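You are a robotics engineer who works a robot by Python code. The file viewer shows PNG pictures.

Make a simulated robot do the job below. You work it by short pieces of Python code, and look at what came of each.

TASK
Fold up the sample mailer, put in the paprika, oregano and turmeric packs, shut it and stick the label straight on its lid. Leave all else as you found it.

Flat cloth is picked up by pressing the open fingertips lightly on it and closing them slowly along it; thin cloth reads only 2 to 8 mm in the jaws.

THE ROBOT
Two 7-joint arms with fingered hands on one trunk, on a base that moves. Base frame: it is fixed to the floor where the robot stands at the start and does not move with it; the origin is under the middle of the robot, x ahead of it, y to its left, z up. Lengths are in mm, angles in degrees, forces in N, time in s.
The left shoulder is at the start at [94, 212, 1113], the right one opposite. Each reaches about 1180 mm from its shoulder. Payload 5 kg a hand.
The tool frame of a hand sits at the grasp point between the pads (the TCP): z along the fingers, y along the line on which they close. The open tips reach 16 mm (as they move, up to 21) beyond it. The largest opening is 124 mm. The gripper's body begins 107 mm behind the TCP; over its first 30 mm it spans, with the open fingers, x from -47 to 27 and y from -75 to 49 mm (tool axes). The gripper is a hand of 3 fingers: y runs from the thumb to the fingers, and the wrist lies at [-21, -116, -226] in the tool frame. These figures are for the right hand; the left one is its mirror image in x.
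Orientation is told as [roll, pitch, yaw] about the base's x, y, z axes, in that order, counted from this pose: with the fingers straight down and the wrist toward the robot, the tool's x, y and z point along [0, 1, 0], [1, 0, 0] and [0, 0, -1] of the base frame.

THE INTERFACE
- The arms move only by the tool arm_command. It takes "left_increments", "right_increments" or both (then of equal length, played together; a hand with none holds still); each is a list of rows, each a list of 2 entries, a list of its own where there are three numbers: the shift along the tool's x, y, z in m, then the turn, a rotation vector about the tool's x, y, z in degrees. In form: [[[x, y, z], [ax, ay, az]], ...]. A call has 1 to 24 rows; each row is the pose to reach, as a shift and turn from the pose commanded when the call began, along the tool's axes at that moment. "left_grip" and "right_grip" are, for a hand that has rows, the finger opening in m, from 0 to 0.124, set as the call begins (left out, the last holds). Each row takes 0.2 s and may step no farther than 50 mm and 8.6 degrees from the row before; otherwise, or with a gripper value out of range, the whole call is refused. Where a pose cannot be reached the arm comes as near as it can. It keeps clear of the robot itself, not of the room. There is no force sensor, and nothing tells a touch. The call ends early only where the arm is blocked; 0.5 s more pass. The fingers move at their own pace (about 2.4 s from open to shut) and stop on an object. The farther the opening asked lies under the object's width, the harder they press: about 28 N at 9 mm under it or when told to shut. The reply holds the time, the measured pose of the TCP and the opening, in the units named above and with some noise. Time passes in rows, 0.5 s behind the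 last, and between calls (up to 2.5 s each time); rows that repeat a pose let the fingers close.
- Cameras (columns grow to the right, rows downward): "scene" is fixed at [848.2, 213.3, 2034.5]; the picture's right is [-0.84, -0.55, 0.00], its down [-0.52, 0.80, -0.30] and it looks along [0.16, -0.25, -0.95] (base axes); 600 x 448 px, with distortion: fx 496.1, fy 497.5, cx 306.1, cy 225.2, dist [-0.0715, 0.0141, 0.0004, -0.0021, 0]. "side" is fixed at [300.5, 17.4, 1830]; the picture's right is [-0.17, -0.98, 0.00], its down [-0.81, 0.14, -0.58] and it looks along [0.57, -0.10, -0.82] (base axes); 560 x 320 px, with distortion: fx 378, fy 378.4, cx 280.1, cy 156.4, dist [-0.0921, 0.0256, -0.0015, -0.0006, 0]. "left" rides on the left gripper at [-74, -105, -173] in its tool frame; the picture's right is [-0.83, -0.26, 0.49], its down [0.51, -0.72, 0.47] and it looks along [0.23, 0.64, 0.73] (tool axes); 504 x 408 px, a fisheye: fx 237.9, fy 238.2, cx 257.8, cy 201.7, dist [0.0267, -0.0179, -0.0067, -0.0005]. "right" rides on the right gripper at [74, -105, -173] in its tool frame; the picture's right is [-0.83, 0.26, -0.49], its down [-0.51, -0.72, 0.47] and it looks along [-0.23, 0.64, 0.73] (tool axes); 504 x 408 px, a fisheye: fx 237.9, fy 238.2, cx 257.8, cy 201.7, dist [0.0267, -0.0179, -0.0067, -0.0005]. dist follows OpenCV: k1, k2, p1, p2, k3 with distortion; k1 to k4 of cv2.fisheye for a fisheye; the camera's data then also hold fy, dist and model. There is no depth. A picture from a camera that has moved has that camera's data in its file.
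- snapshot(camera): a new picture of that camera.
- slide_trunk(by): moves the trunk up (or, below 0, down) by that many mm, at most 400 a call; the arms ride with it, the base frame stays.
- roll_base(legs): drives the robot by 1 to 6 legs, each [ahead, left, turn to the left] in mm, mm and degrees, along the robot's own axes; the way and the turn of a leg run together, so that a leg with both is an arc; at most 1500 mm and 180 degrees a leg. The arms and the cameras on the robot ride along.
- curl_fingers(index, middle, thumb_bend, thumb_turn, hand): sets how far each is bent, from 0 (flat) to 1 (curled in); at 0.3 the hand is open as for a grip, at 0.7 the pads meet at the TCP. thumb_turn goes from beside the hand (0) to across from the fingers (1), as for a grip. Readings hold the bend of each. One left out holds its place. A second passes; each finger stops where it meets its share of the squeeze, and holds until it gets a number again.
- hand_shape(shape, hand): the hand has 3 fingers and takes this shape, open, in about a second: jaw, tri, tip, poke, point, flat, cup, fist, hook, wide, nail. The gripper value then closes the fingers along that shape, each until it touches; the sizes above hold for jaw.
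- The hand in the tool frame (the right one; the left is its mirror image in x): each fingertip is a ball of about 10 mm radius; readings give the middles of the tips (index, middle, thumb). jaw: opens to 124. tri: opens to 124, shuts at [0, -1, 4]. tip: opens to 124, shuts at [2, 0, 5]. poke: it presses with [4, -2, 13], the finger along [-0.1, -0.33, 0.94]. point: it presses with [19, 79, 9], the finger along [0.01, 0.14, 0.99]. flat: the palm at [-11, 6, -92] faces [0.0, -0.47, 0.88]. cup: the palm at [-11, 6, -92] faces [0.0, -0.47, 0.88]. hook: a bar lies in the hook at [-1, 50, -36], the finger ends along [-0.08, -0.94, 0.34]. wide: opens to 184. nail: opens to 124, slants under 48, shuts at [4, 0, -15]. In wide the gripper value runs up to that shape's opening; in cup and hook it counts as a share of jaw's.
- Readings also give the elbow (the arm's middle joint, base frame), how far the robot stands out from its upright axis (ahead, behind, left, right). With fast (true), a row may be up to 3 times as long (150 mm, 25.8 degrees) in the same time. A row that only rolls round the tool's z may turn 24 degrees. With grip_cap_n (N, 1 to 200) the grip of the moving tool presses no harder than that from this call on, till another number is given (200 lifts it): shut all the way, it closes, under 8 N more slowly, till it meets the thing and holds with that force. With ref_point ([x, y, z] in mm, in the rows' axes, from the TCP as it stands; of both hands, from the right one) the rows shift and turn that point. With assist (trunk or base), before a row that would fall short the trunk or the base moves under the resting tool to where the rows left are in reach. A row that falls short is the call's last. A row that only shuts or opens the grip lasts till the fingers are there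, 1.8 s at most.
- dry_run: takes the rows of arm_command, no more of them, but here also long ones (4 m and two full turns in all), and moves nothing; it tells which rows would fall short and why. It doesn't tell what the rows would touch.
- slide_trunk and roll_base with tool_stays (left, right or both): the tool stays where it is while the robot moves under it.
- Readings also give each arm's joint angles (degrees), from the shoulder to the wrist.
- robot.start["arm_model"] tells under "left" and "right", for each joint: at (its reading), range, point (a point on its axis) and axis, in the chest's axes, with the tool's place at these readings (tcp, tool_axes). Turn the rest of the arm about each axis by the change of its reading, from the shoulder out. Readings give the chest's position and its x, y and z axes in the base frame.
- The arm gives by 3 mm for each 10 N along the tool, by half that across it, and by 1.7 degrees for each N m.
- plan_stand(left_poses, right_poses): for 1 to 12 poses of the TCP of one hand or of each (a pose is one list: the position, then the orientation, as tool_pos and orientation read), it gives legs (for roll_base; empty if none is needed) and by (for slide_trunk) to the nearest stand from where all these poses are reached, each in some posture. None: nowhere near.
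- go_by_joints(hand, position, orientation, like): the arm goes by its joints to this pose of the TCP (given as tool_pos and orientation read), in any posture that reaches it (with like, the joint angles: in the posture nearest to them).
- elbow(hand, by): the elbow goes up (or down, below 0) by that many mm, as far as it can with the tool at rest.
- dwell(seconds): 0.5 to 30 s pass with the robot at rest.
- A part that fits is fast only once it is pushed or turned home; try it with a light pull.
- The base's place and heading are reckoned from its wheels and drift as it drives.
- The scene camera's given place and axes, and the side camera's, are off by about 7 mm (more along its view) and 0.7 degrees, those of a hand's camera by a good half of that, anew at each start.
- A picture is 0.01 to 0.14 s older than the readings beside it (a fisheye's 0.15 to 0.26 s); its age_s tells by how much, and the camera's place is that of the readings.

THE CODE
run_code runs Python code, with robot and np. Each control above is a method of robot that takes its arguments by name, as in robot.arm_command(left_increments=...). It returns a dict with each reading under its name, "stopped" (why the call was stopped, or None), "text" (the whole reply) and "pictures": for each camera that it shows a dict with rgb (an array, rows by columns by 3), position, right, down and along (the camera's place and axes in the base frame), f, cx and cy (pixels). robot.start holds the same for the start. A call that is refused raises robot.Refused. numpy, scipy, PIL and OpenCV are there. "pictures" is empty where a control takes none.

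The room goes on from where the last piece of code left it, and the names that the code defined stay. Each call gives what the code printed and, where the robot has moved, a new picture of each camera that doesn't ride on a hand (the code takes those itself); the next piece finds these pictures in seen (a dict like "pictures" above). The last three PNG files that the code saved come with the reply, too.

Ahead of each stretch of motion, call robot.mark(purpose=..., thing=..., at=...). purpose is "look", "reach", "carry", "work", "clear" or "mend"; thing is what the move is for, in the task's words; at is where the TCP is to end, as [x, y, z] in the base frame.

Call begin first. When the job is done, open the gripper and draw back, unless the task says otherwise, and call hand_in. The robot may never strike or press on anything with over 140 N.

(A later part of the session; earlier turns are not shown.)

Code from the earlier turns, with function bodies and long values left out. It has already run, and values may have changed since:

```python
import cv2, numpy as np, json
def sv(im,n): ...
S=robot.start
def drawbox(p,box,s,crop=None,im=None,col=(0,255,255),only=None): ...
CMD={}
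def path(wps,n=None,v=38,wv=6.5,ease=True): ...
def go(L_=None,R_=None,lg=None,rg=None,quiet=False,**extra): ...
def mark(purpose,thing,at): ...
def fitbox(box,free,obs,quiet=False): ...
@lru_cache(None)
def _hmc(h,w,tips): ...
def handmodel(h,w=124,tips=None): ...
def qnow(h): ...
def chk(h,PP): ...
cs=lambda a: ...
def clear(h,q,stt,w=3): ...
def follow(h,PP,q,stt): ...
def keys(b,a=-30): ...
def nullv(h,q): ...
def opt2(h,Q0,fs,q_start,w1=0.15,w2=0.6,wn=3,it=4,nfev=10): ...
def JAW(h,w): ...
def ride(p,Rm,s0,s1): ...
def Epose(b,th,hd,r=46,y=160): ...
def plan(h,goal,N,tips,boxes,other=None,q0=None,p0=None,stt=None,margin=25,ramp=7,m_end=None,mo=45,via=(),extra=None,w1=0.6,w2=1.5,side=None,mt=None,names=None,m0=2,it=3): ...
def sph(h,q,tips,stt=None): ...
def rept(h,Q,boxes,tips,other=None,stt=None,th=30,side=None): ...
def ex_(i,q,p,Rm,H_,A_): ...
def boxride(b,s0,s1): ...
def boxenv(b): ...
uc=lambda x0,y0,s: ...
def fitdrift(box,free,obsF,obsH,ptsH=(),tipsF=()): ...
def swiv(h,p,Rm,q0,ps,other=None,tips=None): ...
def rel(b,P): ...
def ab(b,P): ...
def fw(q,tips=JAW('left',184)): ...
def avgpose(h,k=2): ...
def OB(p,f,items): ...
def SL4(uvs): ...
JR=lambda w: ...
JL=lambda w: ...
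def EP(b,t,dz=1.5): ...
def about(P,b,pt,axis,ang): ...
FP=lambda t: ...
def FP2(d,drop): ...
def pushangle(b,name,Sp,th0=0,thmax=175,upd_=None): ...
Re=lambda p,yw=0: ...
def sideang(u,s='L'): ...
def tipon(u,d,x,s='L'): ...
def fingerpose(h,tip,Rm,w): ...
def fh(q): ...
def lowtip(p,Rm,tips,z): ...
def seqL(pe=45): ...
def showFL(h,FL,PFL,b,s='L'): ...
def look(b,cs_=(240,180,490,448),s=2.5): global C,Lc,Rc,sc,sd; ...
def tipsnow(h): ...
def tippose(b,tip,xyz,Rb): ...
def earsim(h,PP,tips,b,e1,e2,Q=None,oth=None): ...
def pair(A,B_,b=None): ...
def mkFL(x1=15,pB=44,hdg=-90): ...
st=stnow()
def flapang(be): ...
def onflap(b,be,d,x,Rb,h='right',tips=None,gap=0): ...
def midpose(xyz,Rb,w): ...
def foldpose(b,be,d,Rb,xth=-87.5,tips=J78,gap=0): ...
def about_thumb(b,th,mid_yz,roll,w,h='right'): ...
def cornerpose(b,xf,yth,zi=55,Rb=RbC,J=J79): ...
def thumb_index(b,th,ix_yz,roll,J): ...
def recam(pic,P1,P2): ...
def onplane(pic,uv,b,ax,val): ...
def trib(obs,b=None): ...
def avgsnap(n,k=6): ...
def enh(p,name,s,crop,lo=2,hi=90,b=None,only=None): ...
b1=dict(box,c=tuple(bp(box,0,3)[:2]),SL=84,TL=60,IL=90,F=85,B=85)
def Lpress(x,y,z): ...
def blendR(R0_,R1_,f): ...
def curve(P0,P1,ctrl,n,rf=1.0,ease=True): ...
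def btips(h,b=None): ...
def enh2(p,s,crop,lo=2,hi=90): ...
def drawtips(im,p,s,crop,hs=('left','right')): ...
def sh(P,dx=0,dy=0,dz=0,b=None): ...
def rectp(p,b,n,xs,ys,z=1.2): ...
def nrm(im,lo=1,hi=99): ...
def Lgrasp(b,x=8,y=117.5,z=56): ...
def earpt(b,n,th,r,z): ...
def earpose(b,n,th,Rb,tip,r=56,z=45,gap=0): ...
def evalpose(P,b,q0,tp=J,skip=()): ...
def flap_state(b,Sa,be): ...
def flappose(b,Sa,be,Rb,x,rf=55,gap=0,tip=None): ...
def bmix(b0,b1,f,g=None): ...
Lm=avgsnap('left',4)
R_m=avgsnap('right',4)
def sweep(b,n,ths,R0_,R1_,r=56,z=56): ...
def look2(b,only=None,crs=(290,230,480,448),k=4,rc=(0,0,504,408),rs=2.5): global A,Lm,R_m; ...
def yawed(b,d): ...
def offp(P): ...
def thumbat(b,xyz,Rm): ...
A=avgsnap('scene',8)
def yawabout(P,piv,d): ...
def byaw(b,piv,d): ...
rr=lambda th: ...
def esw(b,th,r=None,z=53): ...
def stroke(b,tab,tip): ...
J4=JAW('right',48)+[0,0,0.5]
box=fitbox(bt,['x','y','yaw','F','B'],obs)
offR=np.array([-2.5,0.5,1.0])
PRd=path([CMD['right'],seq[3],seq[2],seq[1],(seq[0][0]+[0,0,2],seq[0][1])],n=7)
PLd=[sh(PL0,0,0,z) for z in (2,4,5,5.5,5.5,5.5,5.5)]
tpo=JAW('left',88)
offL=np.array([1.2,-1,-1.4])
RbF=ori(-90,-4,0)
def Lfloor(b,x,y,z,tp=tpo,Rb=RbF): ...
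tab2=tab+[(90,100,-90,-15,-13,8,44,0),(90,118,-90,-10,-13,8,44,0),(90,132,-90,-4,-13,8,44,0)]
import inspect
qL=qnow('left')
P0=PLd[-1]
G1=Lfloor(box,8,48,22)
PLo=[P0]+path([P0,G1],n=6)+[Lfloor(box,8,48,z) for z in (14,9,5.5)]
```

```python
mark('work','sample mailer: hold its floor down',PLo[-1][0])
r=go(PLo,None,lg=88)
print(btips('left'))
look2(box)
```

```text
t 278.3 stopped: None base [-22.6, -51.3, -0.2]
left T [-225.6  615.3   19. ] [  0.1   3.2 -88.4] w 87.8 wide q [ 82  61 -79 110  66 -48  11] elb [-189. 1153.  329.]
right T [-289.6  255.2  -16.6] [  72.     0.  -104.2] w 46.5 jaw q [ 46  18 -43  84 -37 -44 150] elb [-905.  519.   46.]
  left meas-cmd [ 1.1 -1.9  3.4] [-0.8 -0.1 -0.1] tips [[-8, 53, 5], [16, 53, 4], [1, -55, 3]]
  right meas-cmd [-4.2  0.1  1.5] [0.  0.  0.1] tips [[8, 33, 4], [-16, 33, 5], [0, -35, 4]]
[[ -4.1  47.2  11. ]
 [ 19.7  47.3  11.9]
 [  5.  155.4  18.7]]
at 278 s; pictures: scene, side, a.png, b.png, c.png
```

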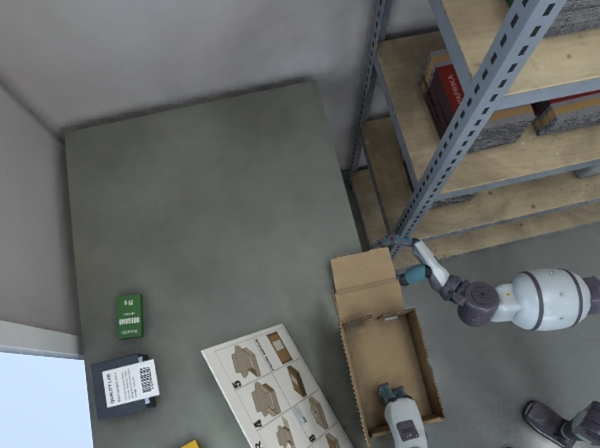

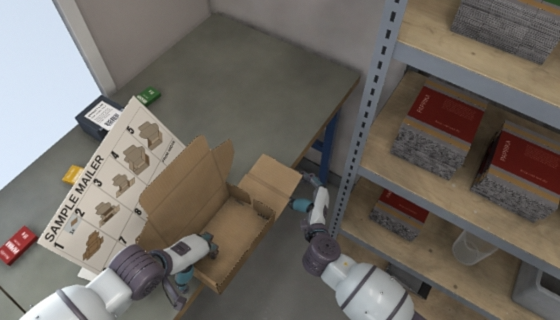

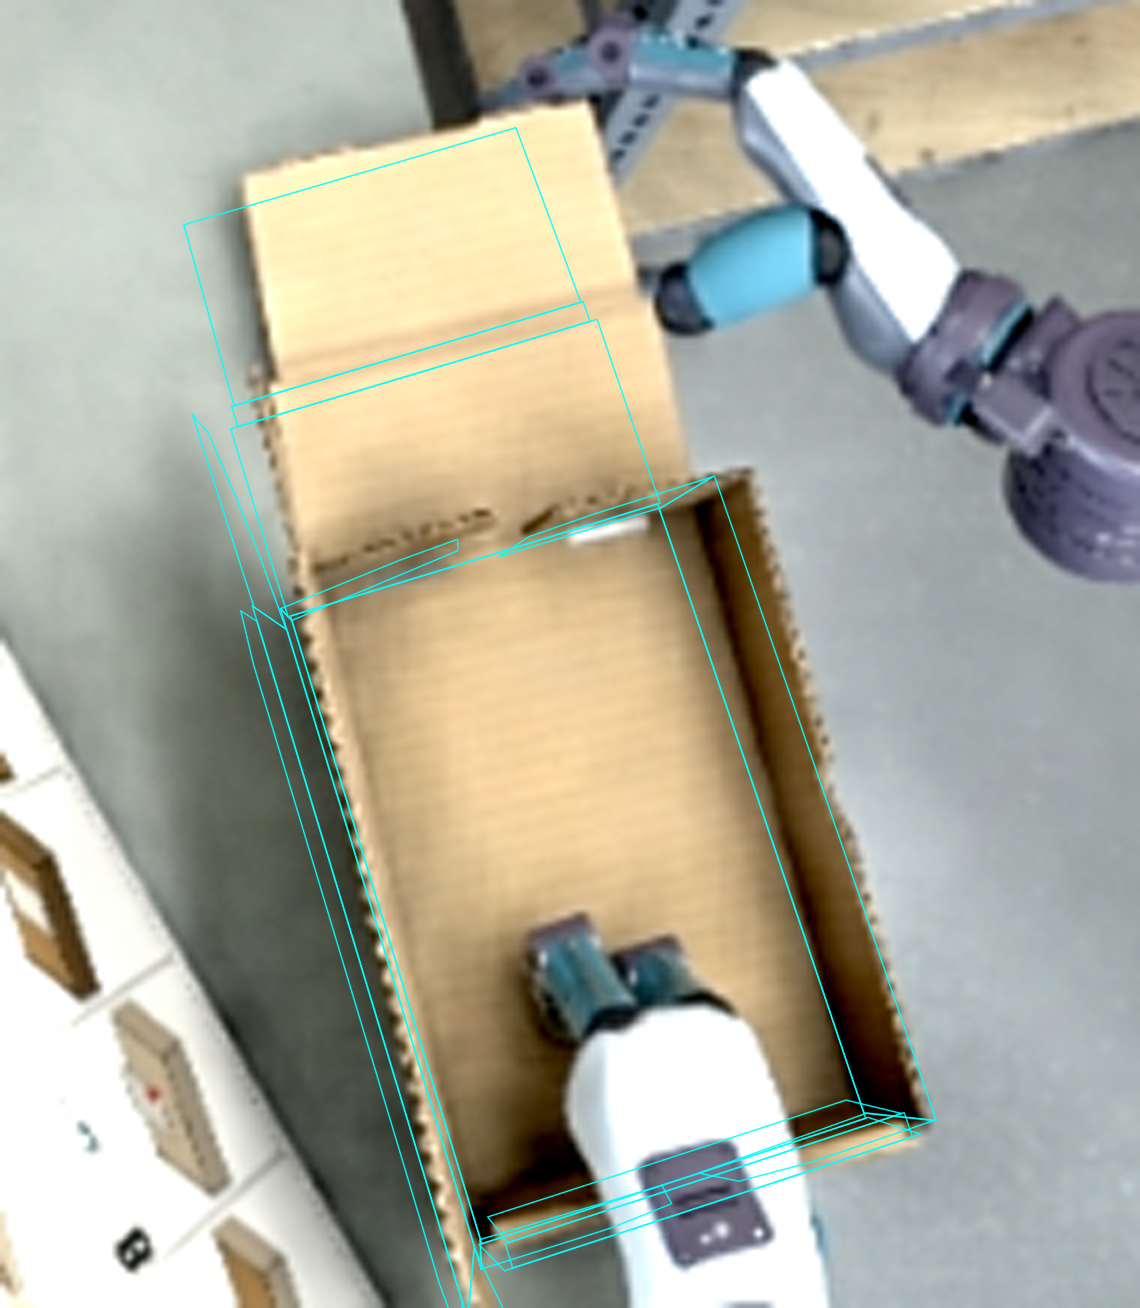

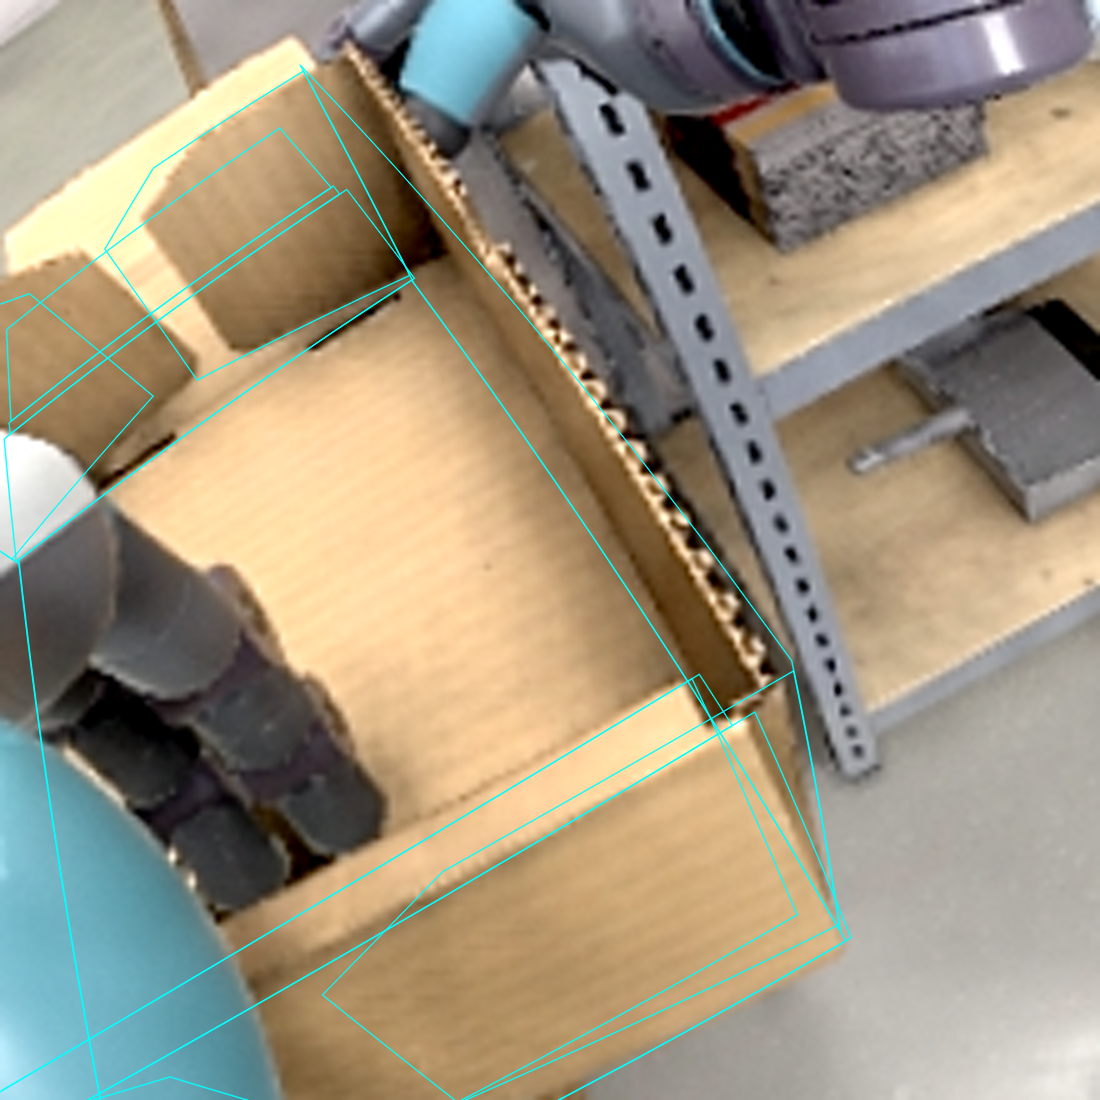

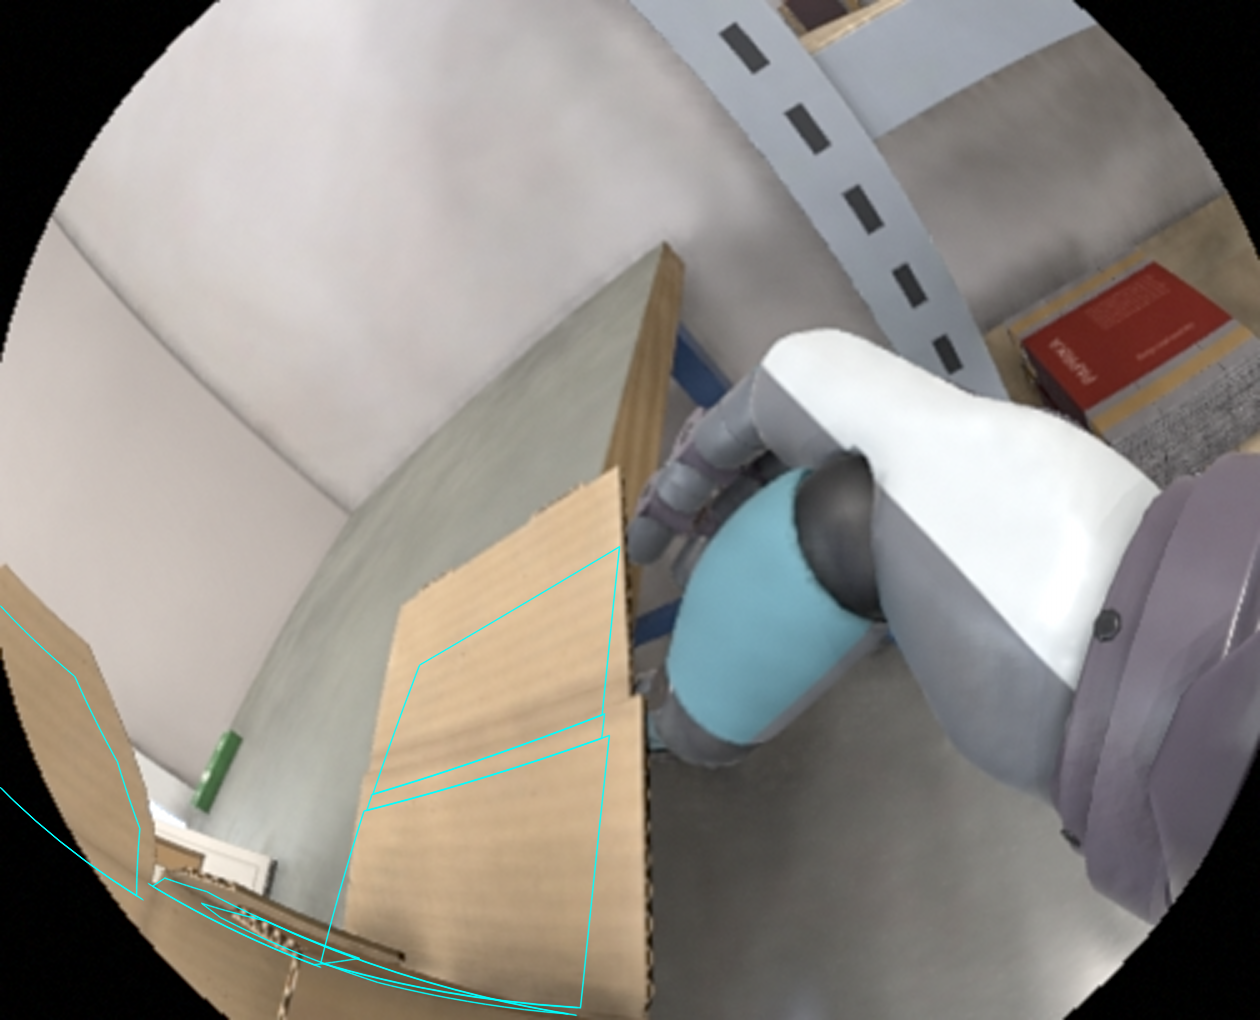

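```python
fa=uc(290,230,6); fl=uc(180,40,5); fr=uc(0,0,2.5)
obs=OB(A,fa,[('IR',(71,-281,0),(244,181)),('IR',(-71,-281,0),(586,101)),('SR',(-77,-196.6,0),(648,296)),('SR',(-77,-120,0),(691,478)),('F',(-154,-118,0),(750,469)),('F',(-154,118,0),(930,1132)),('base',(-40.5,-114.5,0),(607,530)),('TL',(-74,196.6,0),(910,1152))])
obs+=OB(Lm,fl,[('IR',(-71,-281,0),(295,40)),('IR',(71,-281,0),(4,238)),('F',(-154,-118,0),(345,43)),('base',(-40.5,-114.5,0),(355,322)),('base',(40.5,-114.5,0),(137,460)),('TL',(-74,196.6,0),(745,706)),('TL',(-74,205,0),(702,682))])
obs+=OB(R_m,fr,[('IR',(-71,-281,0),(617,466)),('IR',(71,-281,0),(402,605)),('SR',(-77,-196.6,0),(640,696)),('SR',(77,-196.6,0),(364,775))])
b1=fitbox(dict(box,TR=0,IR=0),['c','yaw','F','SR','IR'],obs)
for p,nm,c_,s_ in ((A,'a.png',(290,230,480,448),6),(Lm,'b.png',(180,20,400,240),5),(R_m,'c.png',(0,0,504,408),2.5)):
    sv(drawbox(p,b1,s_,c_,im=enh2(p,s_,c_,2,92)),nm)
print(btips('right',b1),btips('left',b1))
```

```text
Traceback (most recent call last):
  File "code265", line 5, in <module>
    b1=fitbox(dict(box,TR=0,IR=0),['c','yaw','F','SR','IR'],obs)
  File "code40", line 12, in fitbox
    v0=getp(box,free)
  File "code40", line 9, in getp
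    def getp(box,free): return np.array([box['c'][0] if k=='x' else box['c'][1] if k=='y' else box.get(k,1.5 if k=='z' else 0) for k in free],float)
                               ~~~~~~~~^^^^^^^^^^^^^^^^^^^^^^^^^^^^^^^^^^^^^^^^^^^^^^^^^^^^^^^^^^^^^^^^^^^^^^^^^^^^^^^^^^^^^^^^^^^^^^^^^^^^^^^^^^^^^
ValueError: setting an array element with a sequence. The requested array has an inhomogeneous shape after 1 dimensions. The detected shape was (5,) + inhomogeneous part.
at 278 s; pictures: none, as the robot has not moved
```

```python
b1=fitbox(dict(box,TR=0,IR=0),['x','y','yaw','F','SR','IR'],obs)
for p,nm,c_,s_ in ((A,'a.png',(290,230,480,448),6),(Lm,'b.png',(180,20,400,240),5),(R_m,'c.png',(0,0,504,408),2.5)):
    sv(drawbox(p,b1,s_,c_,im=enh2(p,s_,c_,2,92)),nm)
print(btips('right',b1),btips('left',b1))
```

```text
{'c': (-235.1, 509.9), 'yaw': -1.9, 'B': 83.7, 'lid': -1.0, 'F': 86.1, 'dL': 10.3, 'eBL': 90.0, 'eFL': 90.0, 'z': 1.0, 'SL': 89.5, 'TL': 90.0, 'IL': 90.0, 'dR': -2.2, 'eFR': 90.5, 'eBR': 85.0, 'SR': 9.0, 'rx': 0.0, 'ry': 0.0, 'TR': 0.0, 'IR': 3.7} res [[-0.2, -1.0], [0.3, -0.6], [0.4, 0.9], [1.0, 2.2], [-0.4, -0.5], [0.2, -1.8], [0.8, -0.7], [0.4, -3.0], [0.1, -0.4], [0.6, 0.1], [-0.6, -1.2], [0.7, -0.3], [0.5, 0.6], [-2.1, 2.7], [0.6, -3.1], [-0.3, 0.0], [0.1, 0.2], [-1.7, 0.7], [0.9, 0.4]]
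[[ -46.3 -290.3  -10.3]
 [ -53.4 -288.4  -33. ]
 [ -34.7 -223.3  -17.9]] [[  1.   52.2  11. ]
 [ 24.7  53.7  11.9]
 [  3.2 160.7  18.7]]
at 278 s; pictures: a.png, b.png, c.png
```

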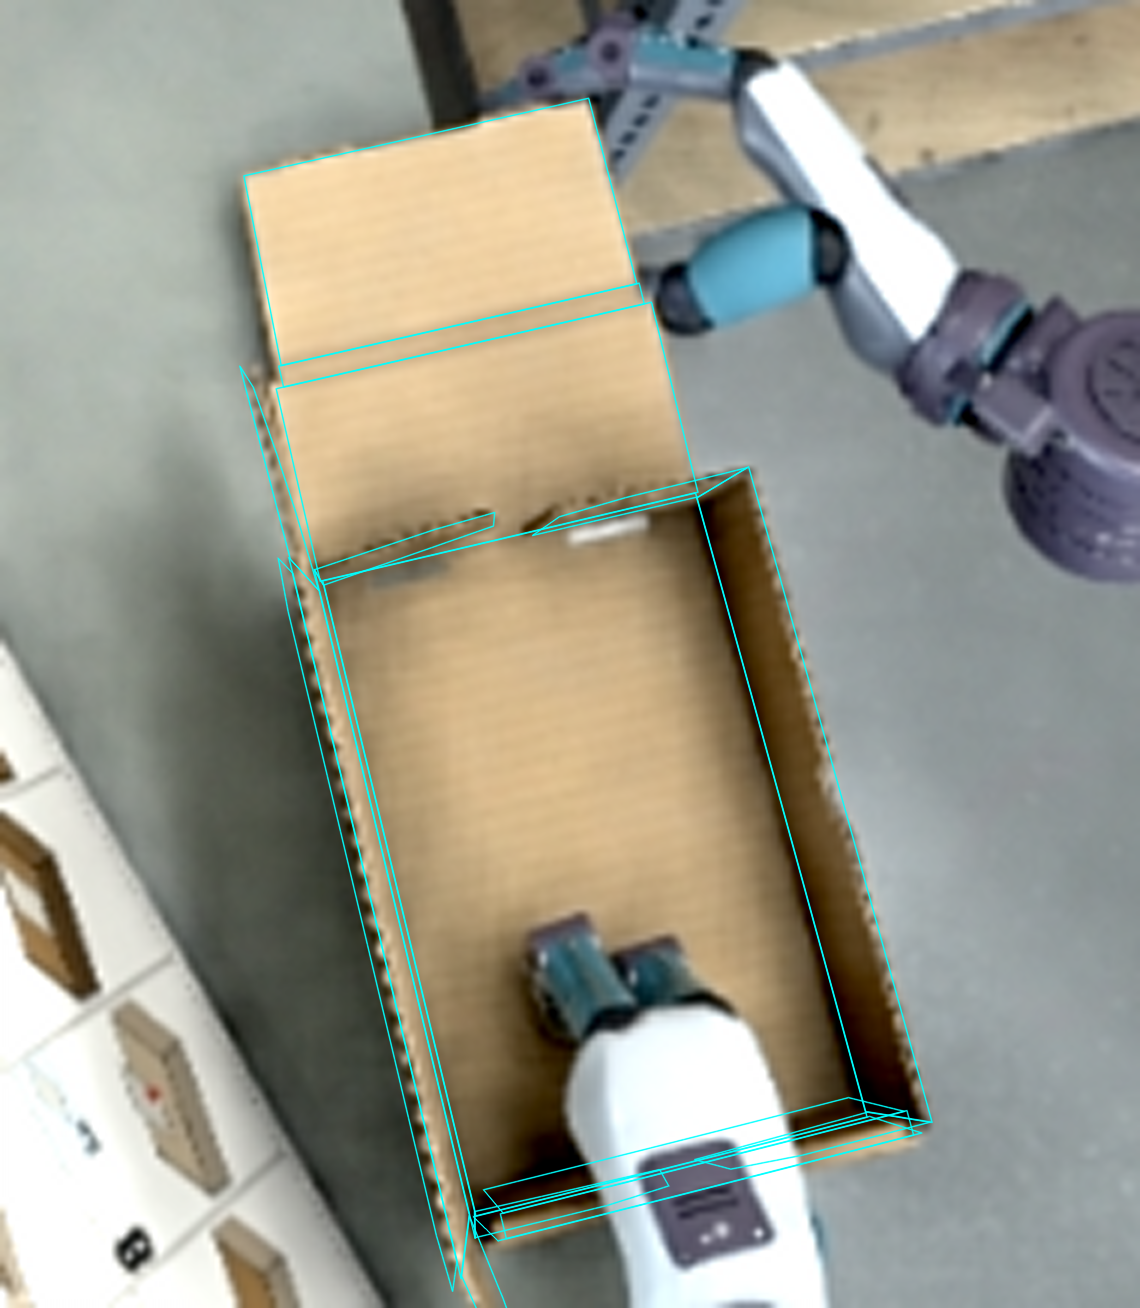

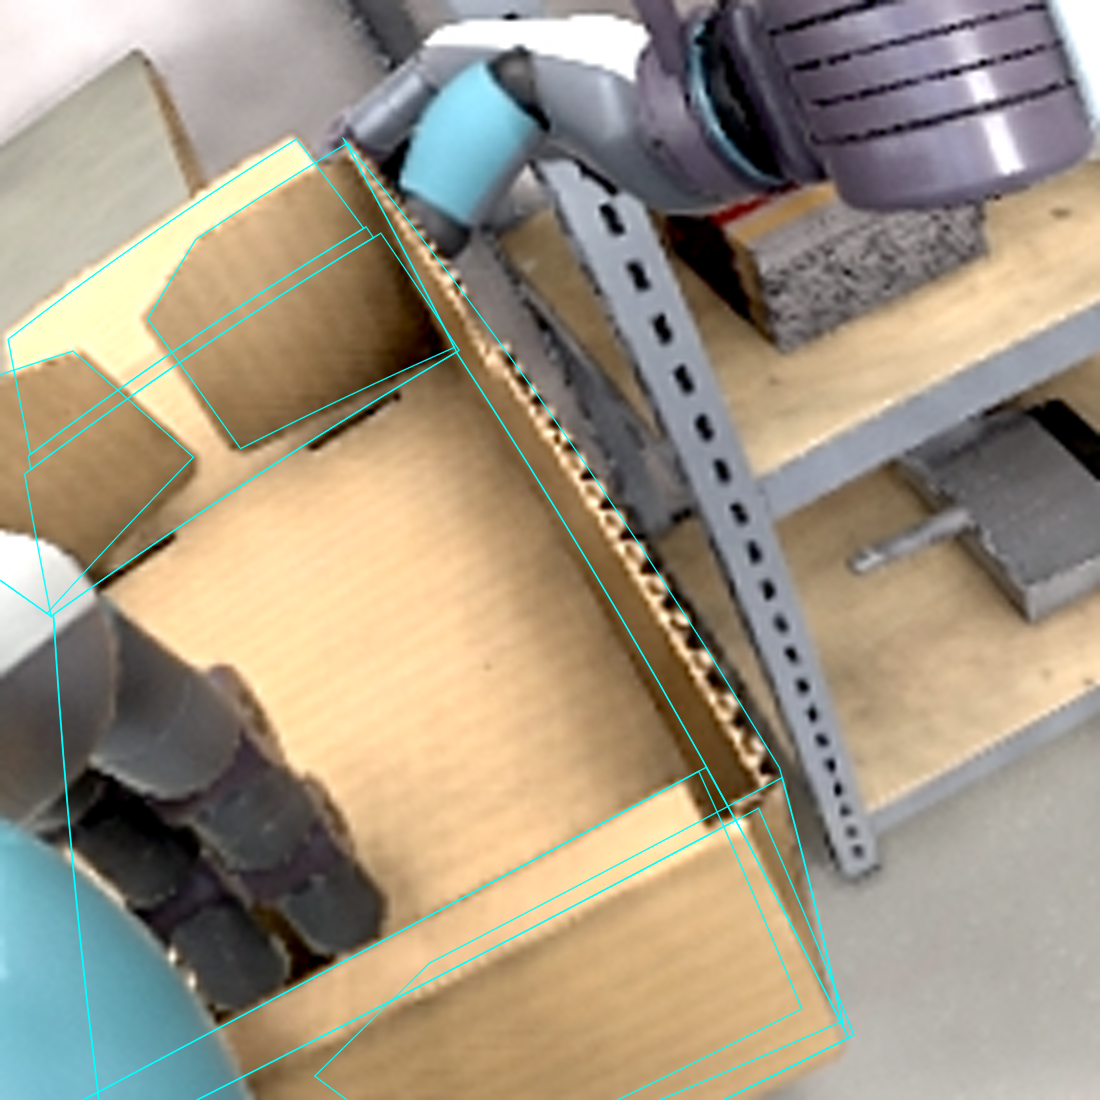

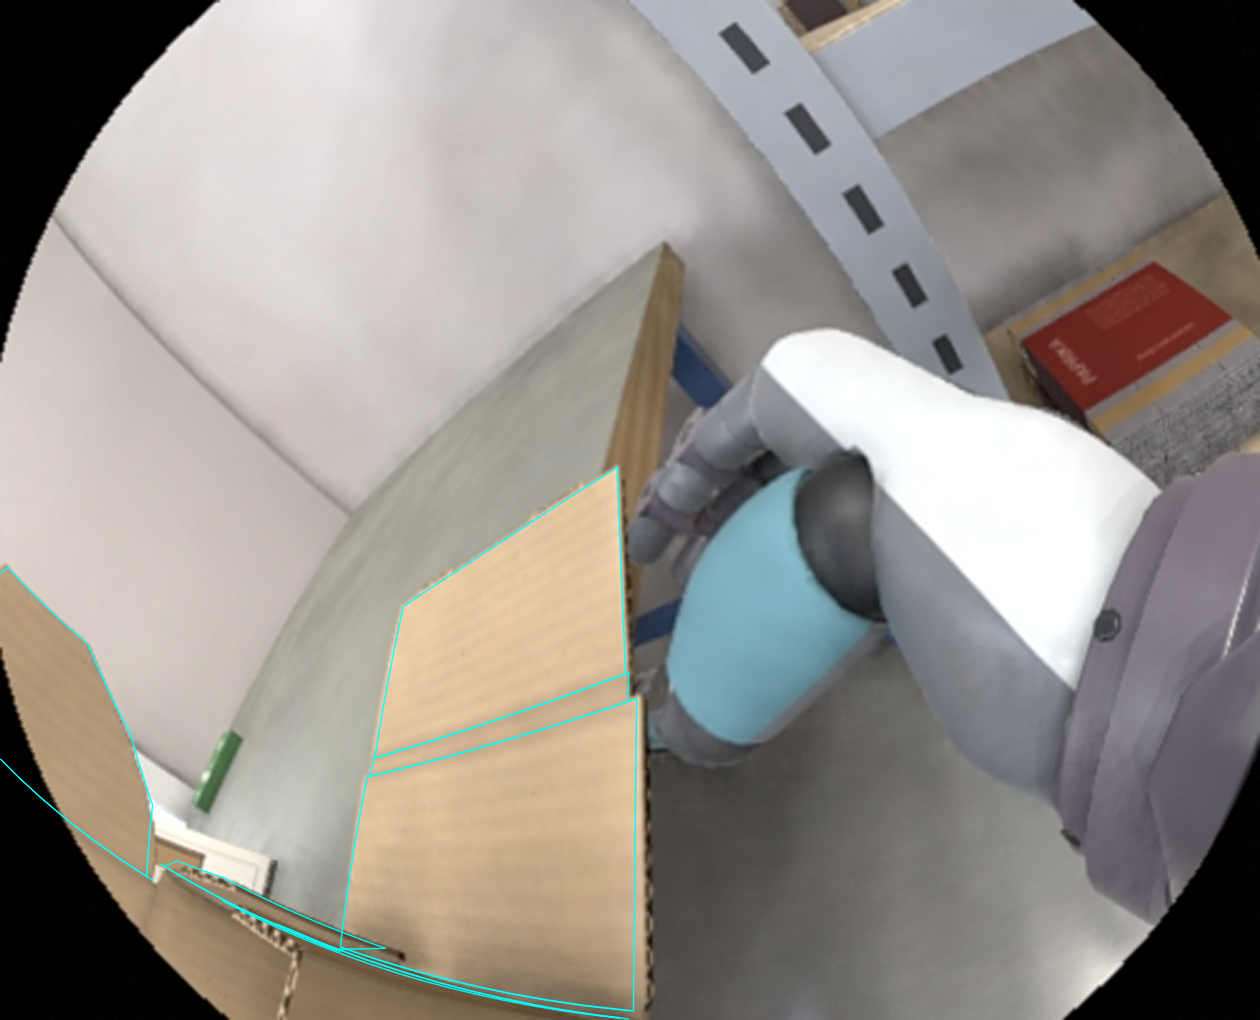

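```python
box=b1
qL=qnow('left'); qR=qnow('right'); oL=sph('left',qL,tpo)
tab3=[(12,4,-103,0,-71,-38,20,3),(22,6,-102,0,-70,-38,20,3),(34,9,-101,-2,-66,-38,20,3),(47,11,-99,-5,-58,-37,21,3),(60,12,-97,-8,-50,-33,22,2),(73,13,-94,-11,-42,-27,24,1),(85,15,-92,-14,-34,-19,28,0),(90,28,-90,-16,-27,-11,35,0),(90,45,-90,-16,-21,-4,41,0),(90,62,-90,-16,-17,2,44,0),(90,77,-90,-16,-15,6,45,0),(90,100,-90,-15,-13,8,44,0),(90,118,-90,-10,-13,8,44,0),(90,132,-90,-4,-13,8,44,0)]
seq,bs=stroke(box,tab3,J4[2])
Q,e=follow('right',seq,qR,st); print(e)
rept('right',Q,bs,J4,other=oL,th=22)
print(chk('right',[offp(P) for P in seq]))
```

```text
0.12171740830311345
0 [-49, -259, 12] [48, 19, -43, 87, -32, -48, 147] table:20 | SR:-1#23 TR:-5#24 IR:-12#24
1 [-48, -256, 31] [49, 20, -43, 89, -29, -50, 143] table:31 | SR:6#23 TR:-1#24 IR:-10#24
2 [-47, -248, 53] [51, 23, -45, 93, -19, -53, 136]  | SR:14#25 TR:6#25 IR:-11#25
3 [-43, -235, 74] [56, 25, -47, 96, -5, -59, 125]  | SR:21#25 TR:13#25 IR:-10#25
4 [-36, -216, 91] [62, 25, -49, 97, 7, -66, 117]  | TR:15#26 IR:-12#24
5 [-27, -192, 103] [67, 25, -51, 96, 17, -73, 109]  | TR:16#26 IR:-12#23
6 [-17, -167, 111] [71, 22, -52, 94, 25, -80, 104]  | TR:19#26 IR:-1#25
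7 [-8, -146, 116] [75, 19, -53, 91, 30, -86, 99]  | IR:0#26
8 [-2, -130, 117] [77, 16, -55, 88, 31, -92, 99]  | IR:0#26
9 [4, -116, 109] [79, 14, -57, 85, 31, -95, 98]  | SR:20#19 TR:20#19 IR:0#26
10 [8, -108, 99] [79, 12, -58, 83, 31, -96, 98]  | eFR:16#19 eBR:15#13 SR:8#19 TR:8#19 IR:0#26
11 [9, -102, 80] [79, 11, -59, 82, 30, -96, 98]  | eFR:6#19 eBR:4#13 SR:2#13 TR:5#13 IR:0#26
12 [9, -102, 67] [78, 11, -62, 83, 26, -97, 101] table:42 oth:78 | eFR:7#19 eBR:6#13 SR:4#13 TR:14#12 IR:0#26
13 [8, -106, 58] [78, 11, -65, 83, 20, -97, 103] table:36 oth:78 | eFR:11#19 eBR:11#13 SR:9#13 TR:19#12 IR:0#26
(30, np.float64(9.7))
at 278 s; pictures: none, as the robot has not moved
```

```python
seq,bs=stroke(box,tab2,J4[2])
Q,e=follow('right',seq,qR,st); print(e)
rept('right',Q,bs,J4,other=oL,th=22)
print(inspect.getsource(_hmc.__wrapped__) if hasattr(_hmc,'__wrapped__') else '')
print(np.c_[np.arange(len(handmodel('right',tips=J4))),handmodel('right',tips=J4)].round(0))
```

```text
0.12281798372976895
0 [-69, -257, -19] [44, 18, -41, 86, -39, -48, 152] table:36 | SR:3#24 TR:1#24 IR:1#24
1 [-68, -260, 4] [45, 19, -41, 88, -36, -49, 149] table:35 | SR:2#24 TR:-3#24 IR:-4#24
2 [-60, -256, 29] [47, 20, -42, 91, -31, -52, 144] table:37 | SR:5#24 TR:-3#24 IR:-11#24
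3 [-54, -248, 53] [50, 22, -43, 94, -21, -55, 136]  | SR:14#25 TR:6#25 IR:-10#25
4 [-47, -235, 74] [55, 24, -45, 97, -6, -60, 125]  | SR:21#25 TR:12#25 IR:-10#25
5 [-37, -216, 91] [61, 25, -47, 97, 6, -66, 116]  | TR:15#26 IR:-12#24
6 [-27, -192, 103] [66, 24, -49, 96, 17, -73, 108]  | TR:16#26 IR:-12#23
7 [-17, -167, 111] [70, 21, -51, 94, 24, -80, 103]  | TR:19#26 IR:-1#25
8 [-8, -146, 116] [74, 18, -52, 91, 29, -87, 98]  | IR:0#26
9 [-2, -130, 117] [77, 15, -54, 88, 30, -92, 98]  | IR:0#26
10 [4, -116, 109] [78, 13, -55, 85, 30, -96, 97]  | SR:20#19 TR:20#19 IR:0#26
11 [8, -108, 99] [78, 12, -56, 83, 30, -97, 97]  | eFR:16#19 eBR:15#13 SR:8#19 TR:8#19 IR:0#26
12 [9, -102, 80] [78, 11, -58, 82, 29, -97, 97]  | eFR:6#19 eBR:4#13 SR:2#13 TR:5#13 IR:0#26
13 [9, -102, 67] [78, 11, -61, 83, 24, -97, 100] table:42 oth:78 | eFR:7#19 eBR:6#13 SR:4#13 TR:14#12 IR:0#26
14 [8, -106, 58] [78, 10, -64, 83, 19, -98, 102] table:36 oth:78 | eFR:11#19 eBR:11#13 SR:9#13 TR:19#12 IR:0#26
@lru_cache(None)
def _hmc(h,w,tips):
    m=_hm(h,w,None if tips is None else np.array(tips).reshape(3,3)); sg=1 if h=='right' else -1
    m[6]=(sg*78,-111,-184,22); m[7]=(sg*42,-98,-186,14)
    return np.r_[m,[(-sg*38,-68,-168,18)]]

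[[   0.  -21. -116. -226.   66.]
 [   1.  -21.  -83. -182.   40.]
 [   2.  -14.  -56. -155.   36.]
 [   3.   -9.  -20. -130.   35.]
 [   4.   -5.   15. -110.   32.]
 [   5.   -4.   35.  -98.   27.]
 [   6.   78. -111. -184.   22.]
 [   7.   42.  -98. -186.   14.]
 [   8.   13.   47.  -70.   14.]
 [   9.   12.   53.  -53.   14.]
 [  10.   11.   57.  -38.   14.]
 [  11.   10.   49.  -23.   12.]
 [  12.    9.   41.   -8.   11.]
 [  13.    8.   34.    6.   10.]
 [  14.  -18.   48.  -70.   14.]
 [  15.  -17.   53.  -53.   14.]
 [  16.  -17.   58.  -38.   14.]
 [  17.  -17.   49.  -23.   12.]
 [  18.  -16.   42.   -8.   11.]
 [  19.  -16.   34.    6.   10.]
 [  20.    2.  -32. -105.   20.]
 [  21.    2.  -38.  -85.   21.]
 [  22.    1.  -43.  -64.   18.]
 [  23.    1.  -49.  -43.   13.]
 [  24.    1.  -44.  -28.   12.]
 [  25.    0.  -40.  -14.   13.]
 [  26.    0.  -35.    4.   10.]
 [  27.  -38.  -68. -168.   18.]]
at 278 s; pictures: none, as the robot has not moved
```

```python
seq,bs=stroke(box,tab3,J4[2]); seqc=[offp(P) for P in seq]
PR=path([CMD['right']]+seqc[:5],n=9)
print(chk('right',PR))
mark('work','sample mailer: fold up the far side wall',PR[-1][0])
r=go(None,PR)
look2(bs[4])
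```

```text
(21, np.float64(4.4))
t 281.5 stopped: None base [-22.6, -51.3, -0.2]
left T [-224.7  615.8   20. ] [  0.5   3.1 -88.2] w 89.1 wide q [ 82  61 -79 110  65 -48  12] elb [-188. 1155.  332.]
right T [-277.8  293.3   93.7] [ 50.2   5.1 -92.4] w 47.0 jaw q [ 62  26 -49  98   7 -66 117] elb [-891.  421.  134.]
  left meas-cmd [ 2.  -1.4  4.4] [-0.9 -0.5  0.1] tips [[-8, 54, 4], [14, 54, 5], [1, -55, 3]]
  right meas-cmd [-1.7 -1.8  3.7] [-0.   0.1  0.4] tips [[8, 33, 4], [-16, 33, 5], [0, -35, 4]]
at 281 s; pictures: scene, side, a.png, b.png, c.png
```

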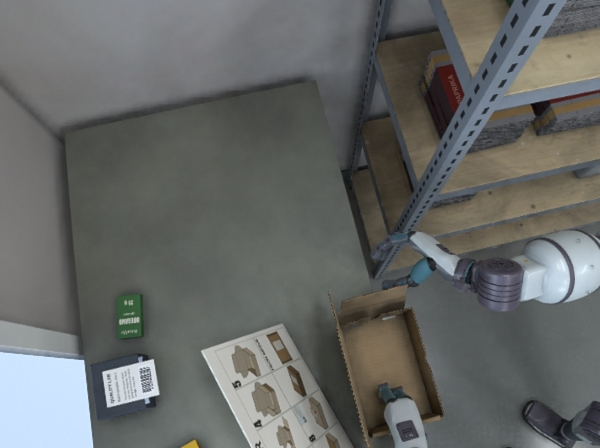

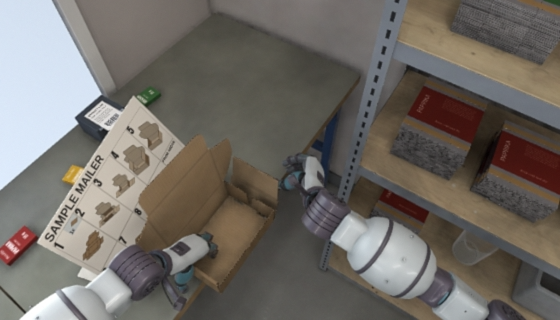

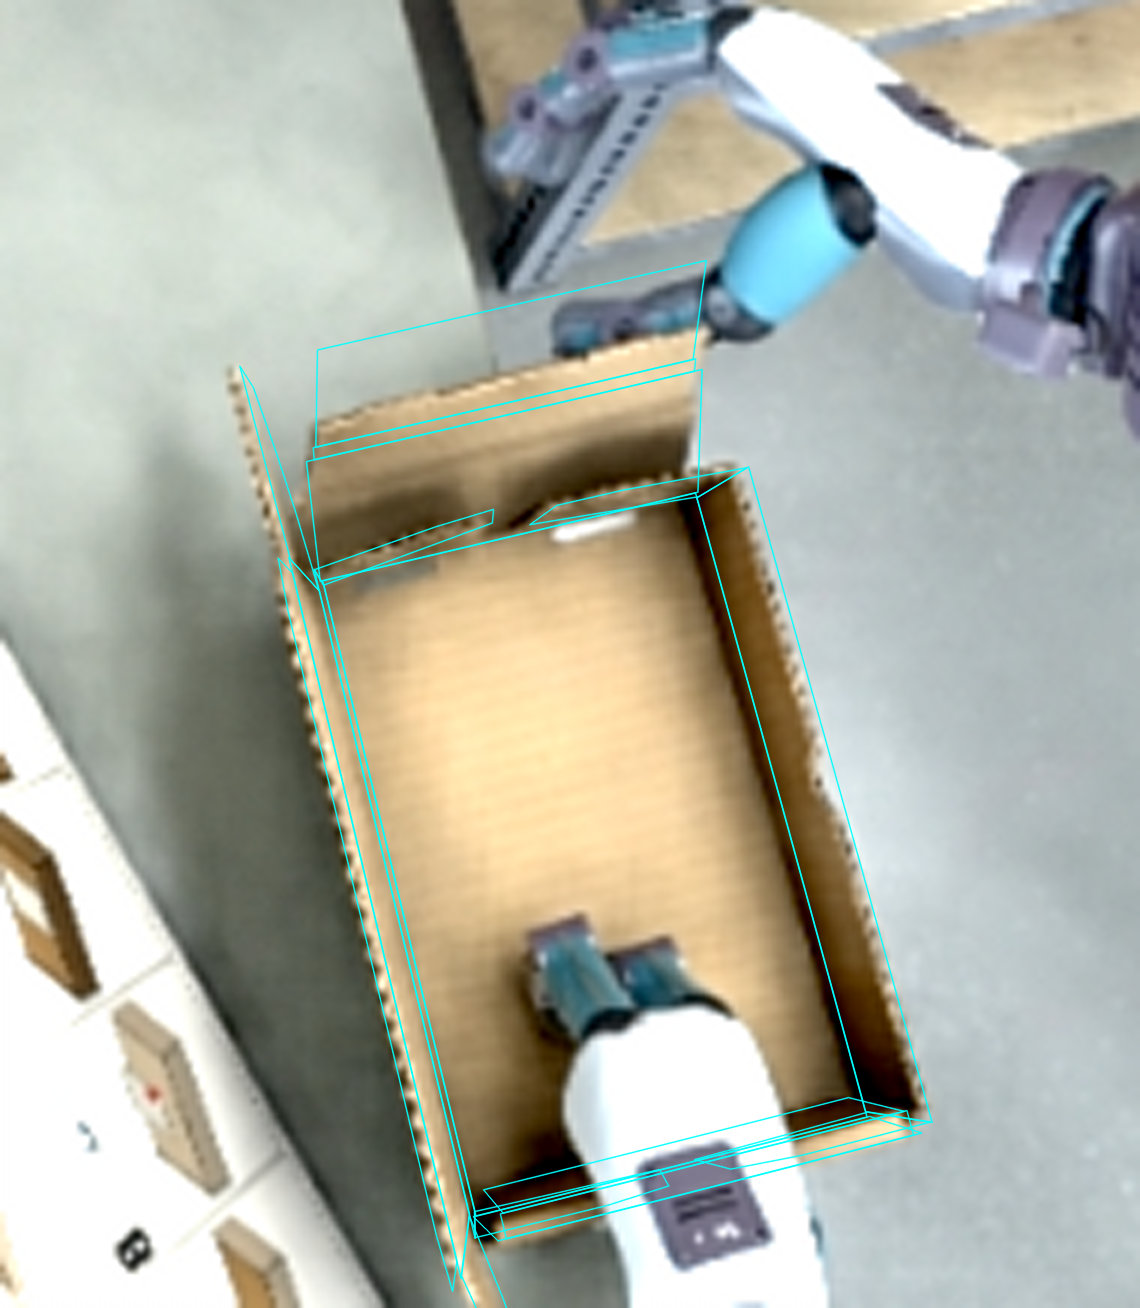

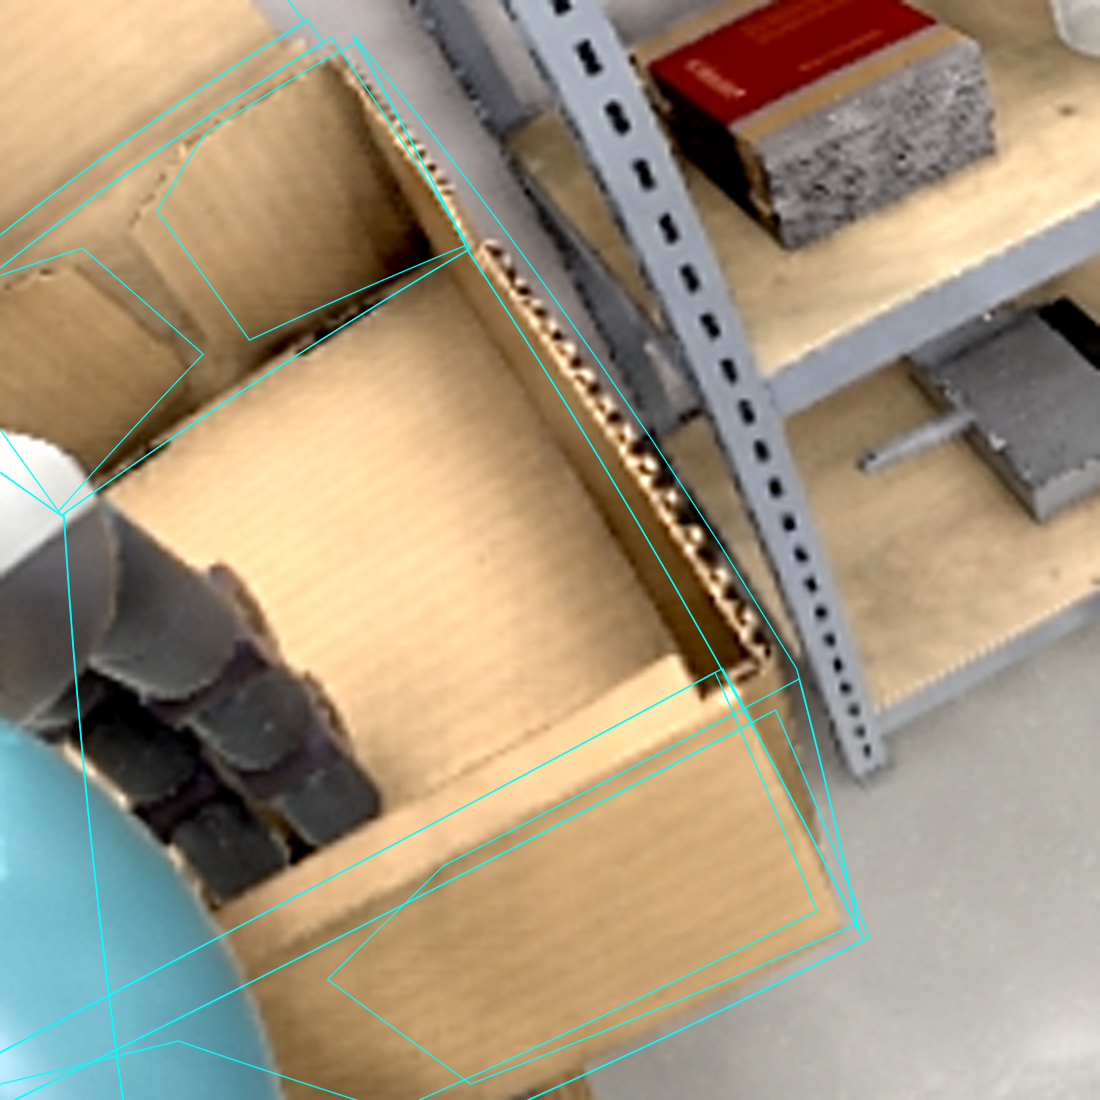

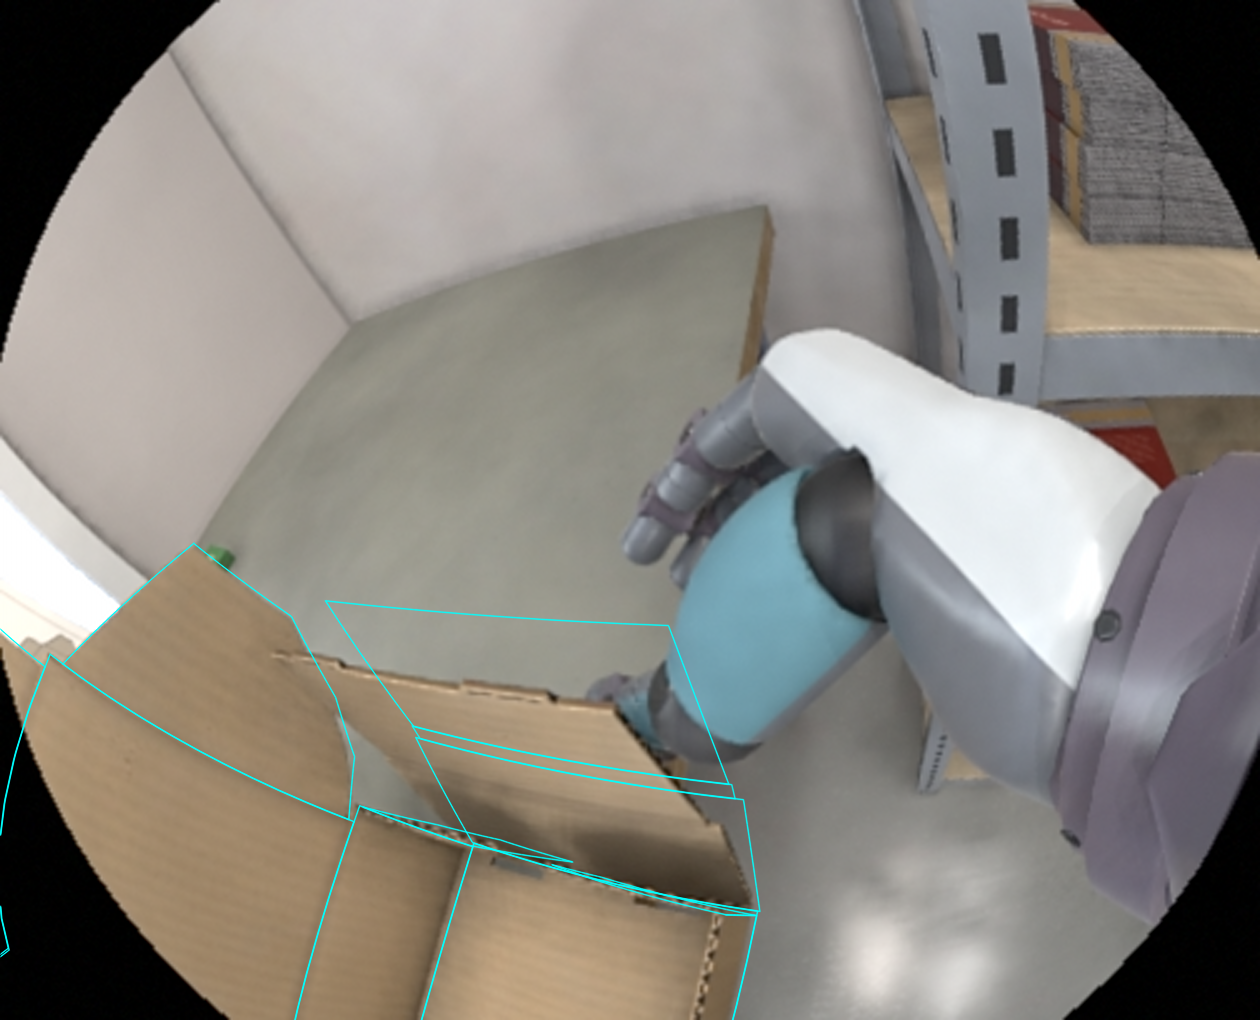

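```python
obs=OB(A,fa,[('IR',(71,-281,0),(314,424)),('IR',(-71,-281,0),(712,336)),('F',(-154,-118,0),(735,466)),('F',(-154,118,0),(925,1125)),('base',(-40.5,-114.5,0),(594,528)),('base',(40.5,-114.5,0),(397,578)),('TL',(-74,196.6,0),(905,1143))])
obs+=OB(Lm,fl,[('F',(-154,-118,0),(335,52)),('base',(-40.5,-114.5,0),(338,326)),('base',(40.5,-114.5,0),(122,466)),('TL',(-74,205,0),(680,655))])
obs+=OB(R_m,fr,[('IR',(-71,-281,0),(612,704)),('IR',(71,-281,0),(272,655)),('SR',(-77,-196.6,0),(720,826)),('base',(40.5,-114.5,0),(518,868))])
b1=fitbox(dict(box,TR=6,IR=6,SR=65),['x','y','yaw','F','SR','IR'],obs)
box=dict(box,c=b1['c'],yaw=b1['yaw'])
seq,bs=stroke(box,tab3,J4[2]); seqc=[offp(P) for P in seq]
PR=path([CMD['right']]+seqc[5:11],n=12)
print(chk('right',PR))
Q,e=follow('right',PR,qnow('right'),st); rept('right',Q[-3:],bs[10],J4,other=oL,th=30)
```

```text
{'c': (-231.0, 509.0), 'yaw': -1.5, 'B': 83.7, 'lid': -1.0, 'F': 86.2, 'dL': 10.3, 'eBL': 90.0, 'eFL': 90.0, 'z': 1.0, 'SL': 89.5, 'TL': 90.0, 'IL': 90.0, 'dR': -2.2, 'eFR': 90.5, 'eBR': 85.0, 'SR': 70.1, 'rx': 0.0, 'ry': 0.0, 'TR': 6.0, 'IR': 6.2} res [[1.3, -0.3], [0.7, -1.4], [-0.2, -0.1], [-0.7, -0.8], [0.9, -0.3], [0.6, -0.6], [-0.4, -1.7], [-0.1, -1.8], [3.3, 0.0], [3.1, 0.8], [2.3, 3.7], [-1.2, 0.4], [-0.4, -3.4], [-0.7, -0.5], [-0.6, -0.8]]
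(14, np.float64(4.1))
0 [2, -127, 115] [78, 15, -56, 86, 31, -92, 98]  | IR:20#26
1 [6, -117, 109] [79, 13, -57, 84, 31, -94, 98]  | eFR:28#19 eBR:28#13 SR:20#19 TR:20#19 IR:12#26
2 [10, -108, 98] [79, 12, -58, 82, 31, -95, 97]  | eFR:16#19 eBR:14#13 SR:9#19 TR:9#19 IR:-0#26
at 281 s; pictures: none, as the robot has not moved
```

```python
mark('work','sample mailer: fold the far inner flap over',PR[-1][0])
r=go(None,PR)
print(btips('right'))
def look3(b,only=None,crs=(290,230,480,448),lc=(150,0,400,230),ls=4.5,rc=(100,120,420,408),rs=4,k=4):
    global A,Lm,R_m,fa,fl,fr
    A=avgsnap('scene',k+2); Lm=avgsnap('left',k); R_m=avgsnap('right',k)
    fa=uc(crs[0],crs[1],6); fl=uc(lc[0],lc[1],ls); fr=uc(rc[0],rc[1],rs)
    for p,nm,c_,s_,hi in ((A,'a.png',crs,6,88),(Lm,'b.png',lc,ls,95),(R_m,'c.png',rc,rs,95)):
        im=enh2(p,s_,c_,2,hi)
        if b: drawbox(p,b,s_,c_,im=im,only=only)
        sv(im,nm)
look3(bs[10],only=['SR','TR','IR','F','B','base'])
```

```text
t 284.3 stopped: None base [-22.6, -51.3, -0.2]
left T [-225.   616.    20.1] [  0.5   3.1 -88.2] w 89.3 wide q [ 82  61 -79 110  65 -48  12] elb [-188. 1155.  332.]
right T [-224.8  401.3   99.9] [ 16.   15.4 -87. ] w 49.5 jaw q [ 79  12 -57  83  31 -96  98] elb [-736.  418.  219.]
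  left meas-cmd [ 1.7 -1.2  4.5] [-0.9 -0.5  0.1] tips [[-8, 54, 4], [16, 55, 5], [1, -55, 3]]
  right meas-cmd [-1.   0.7  1.7] [-0.  -0.4  0.2] tips [[8, 33, 4], [-16, 33, 5], [0, -38, 4]]
[[  20.6 -138.2   89. ]
 [  -2.5 -137.9   82.7]
 [   7.4  -70.3  106.4]]
at 284 s; pictures: scene, side, a.png, b.png, c.png
```

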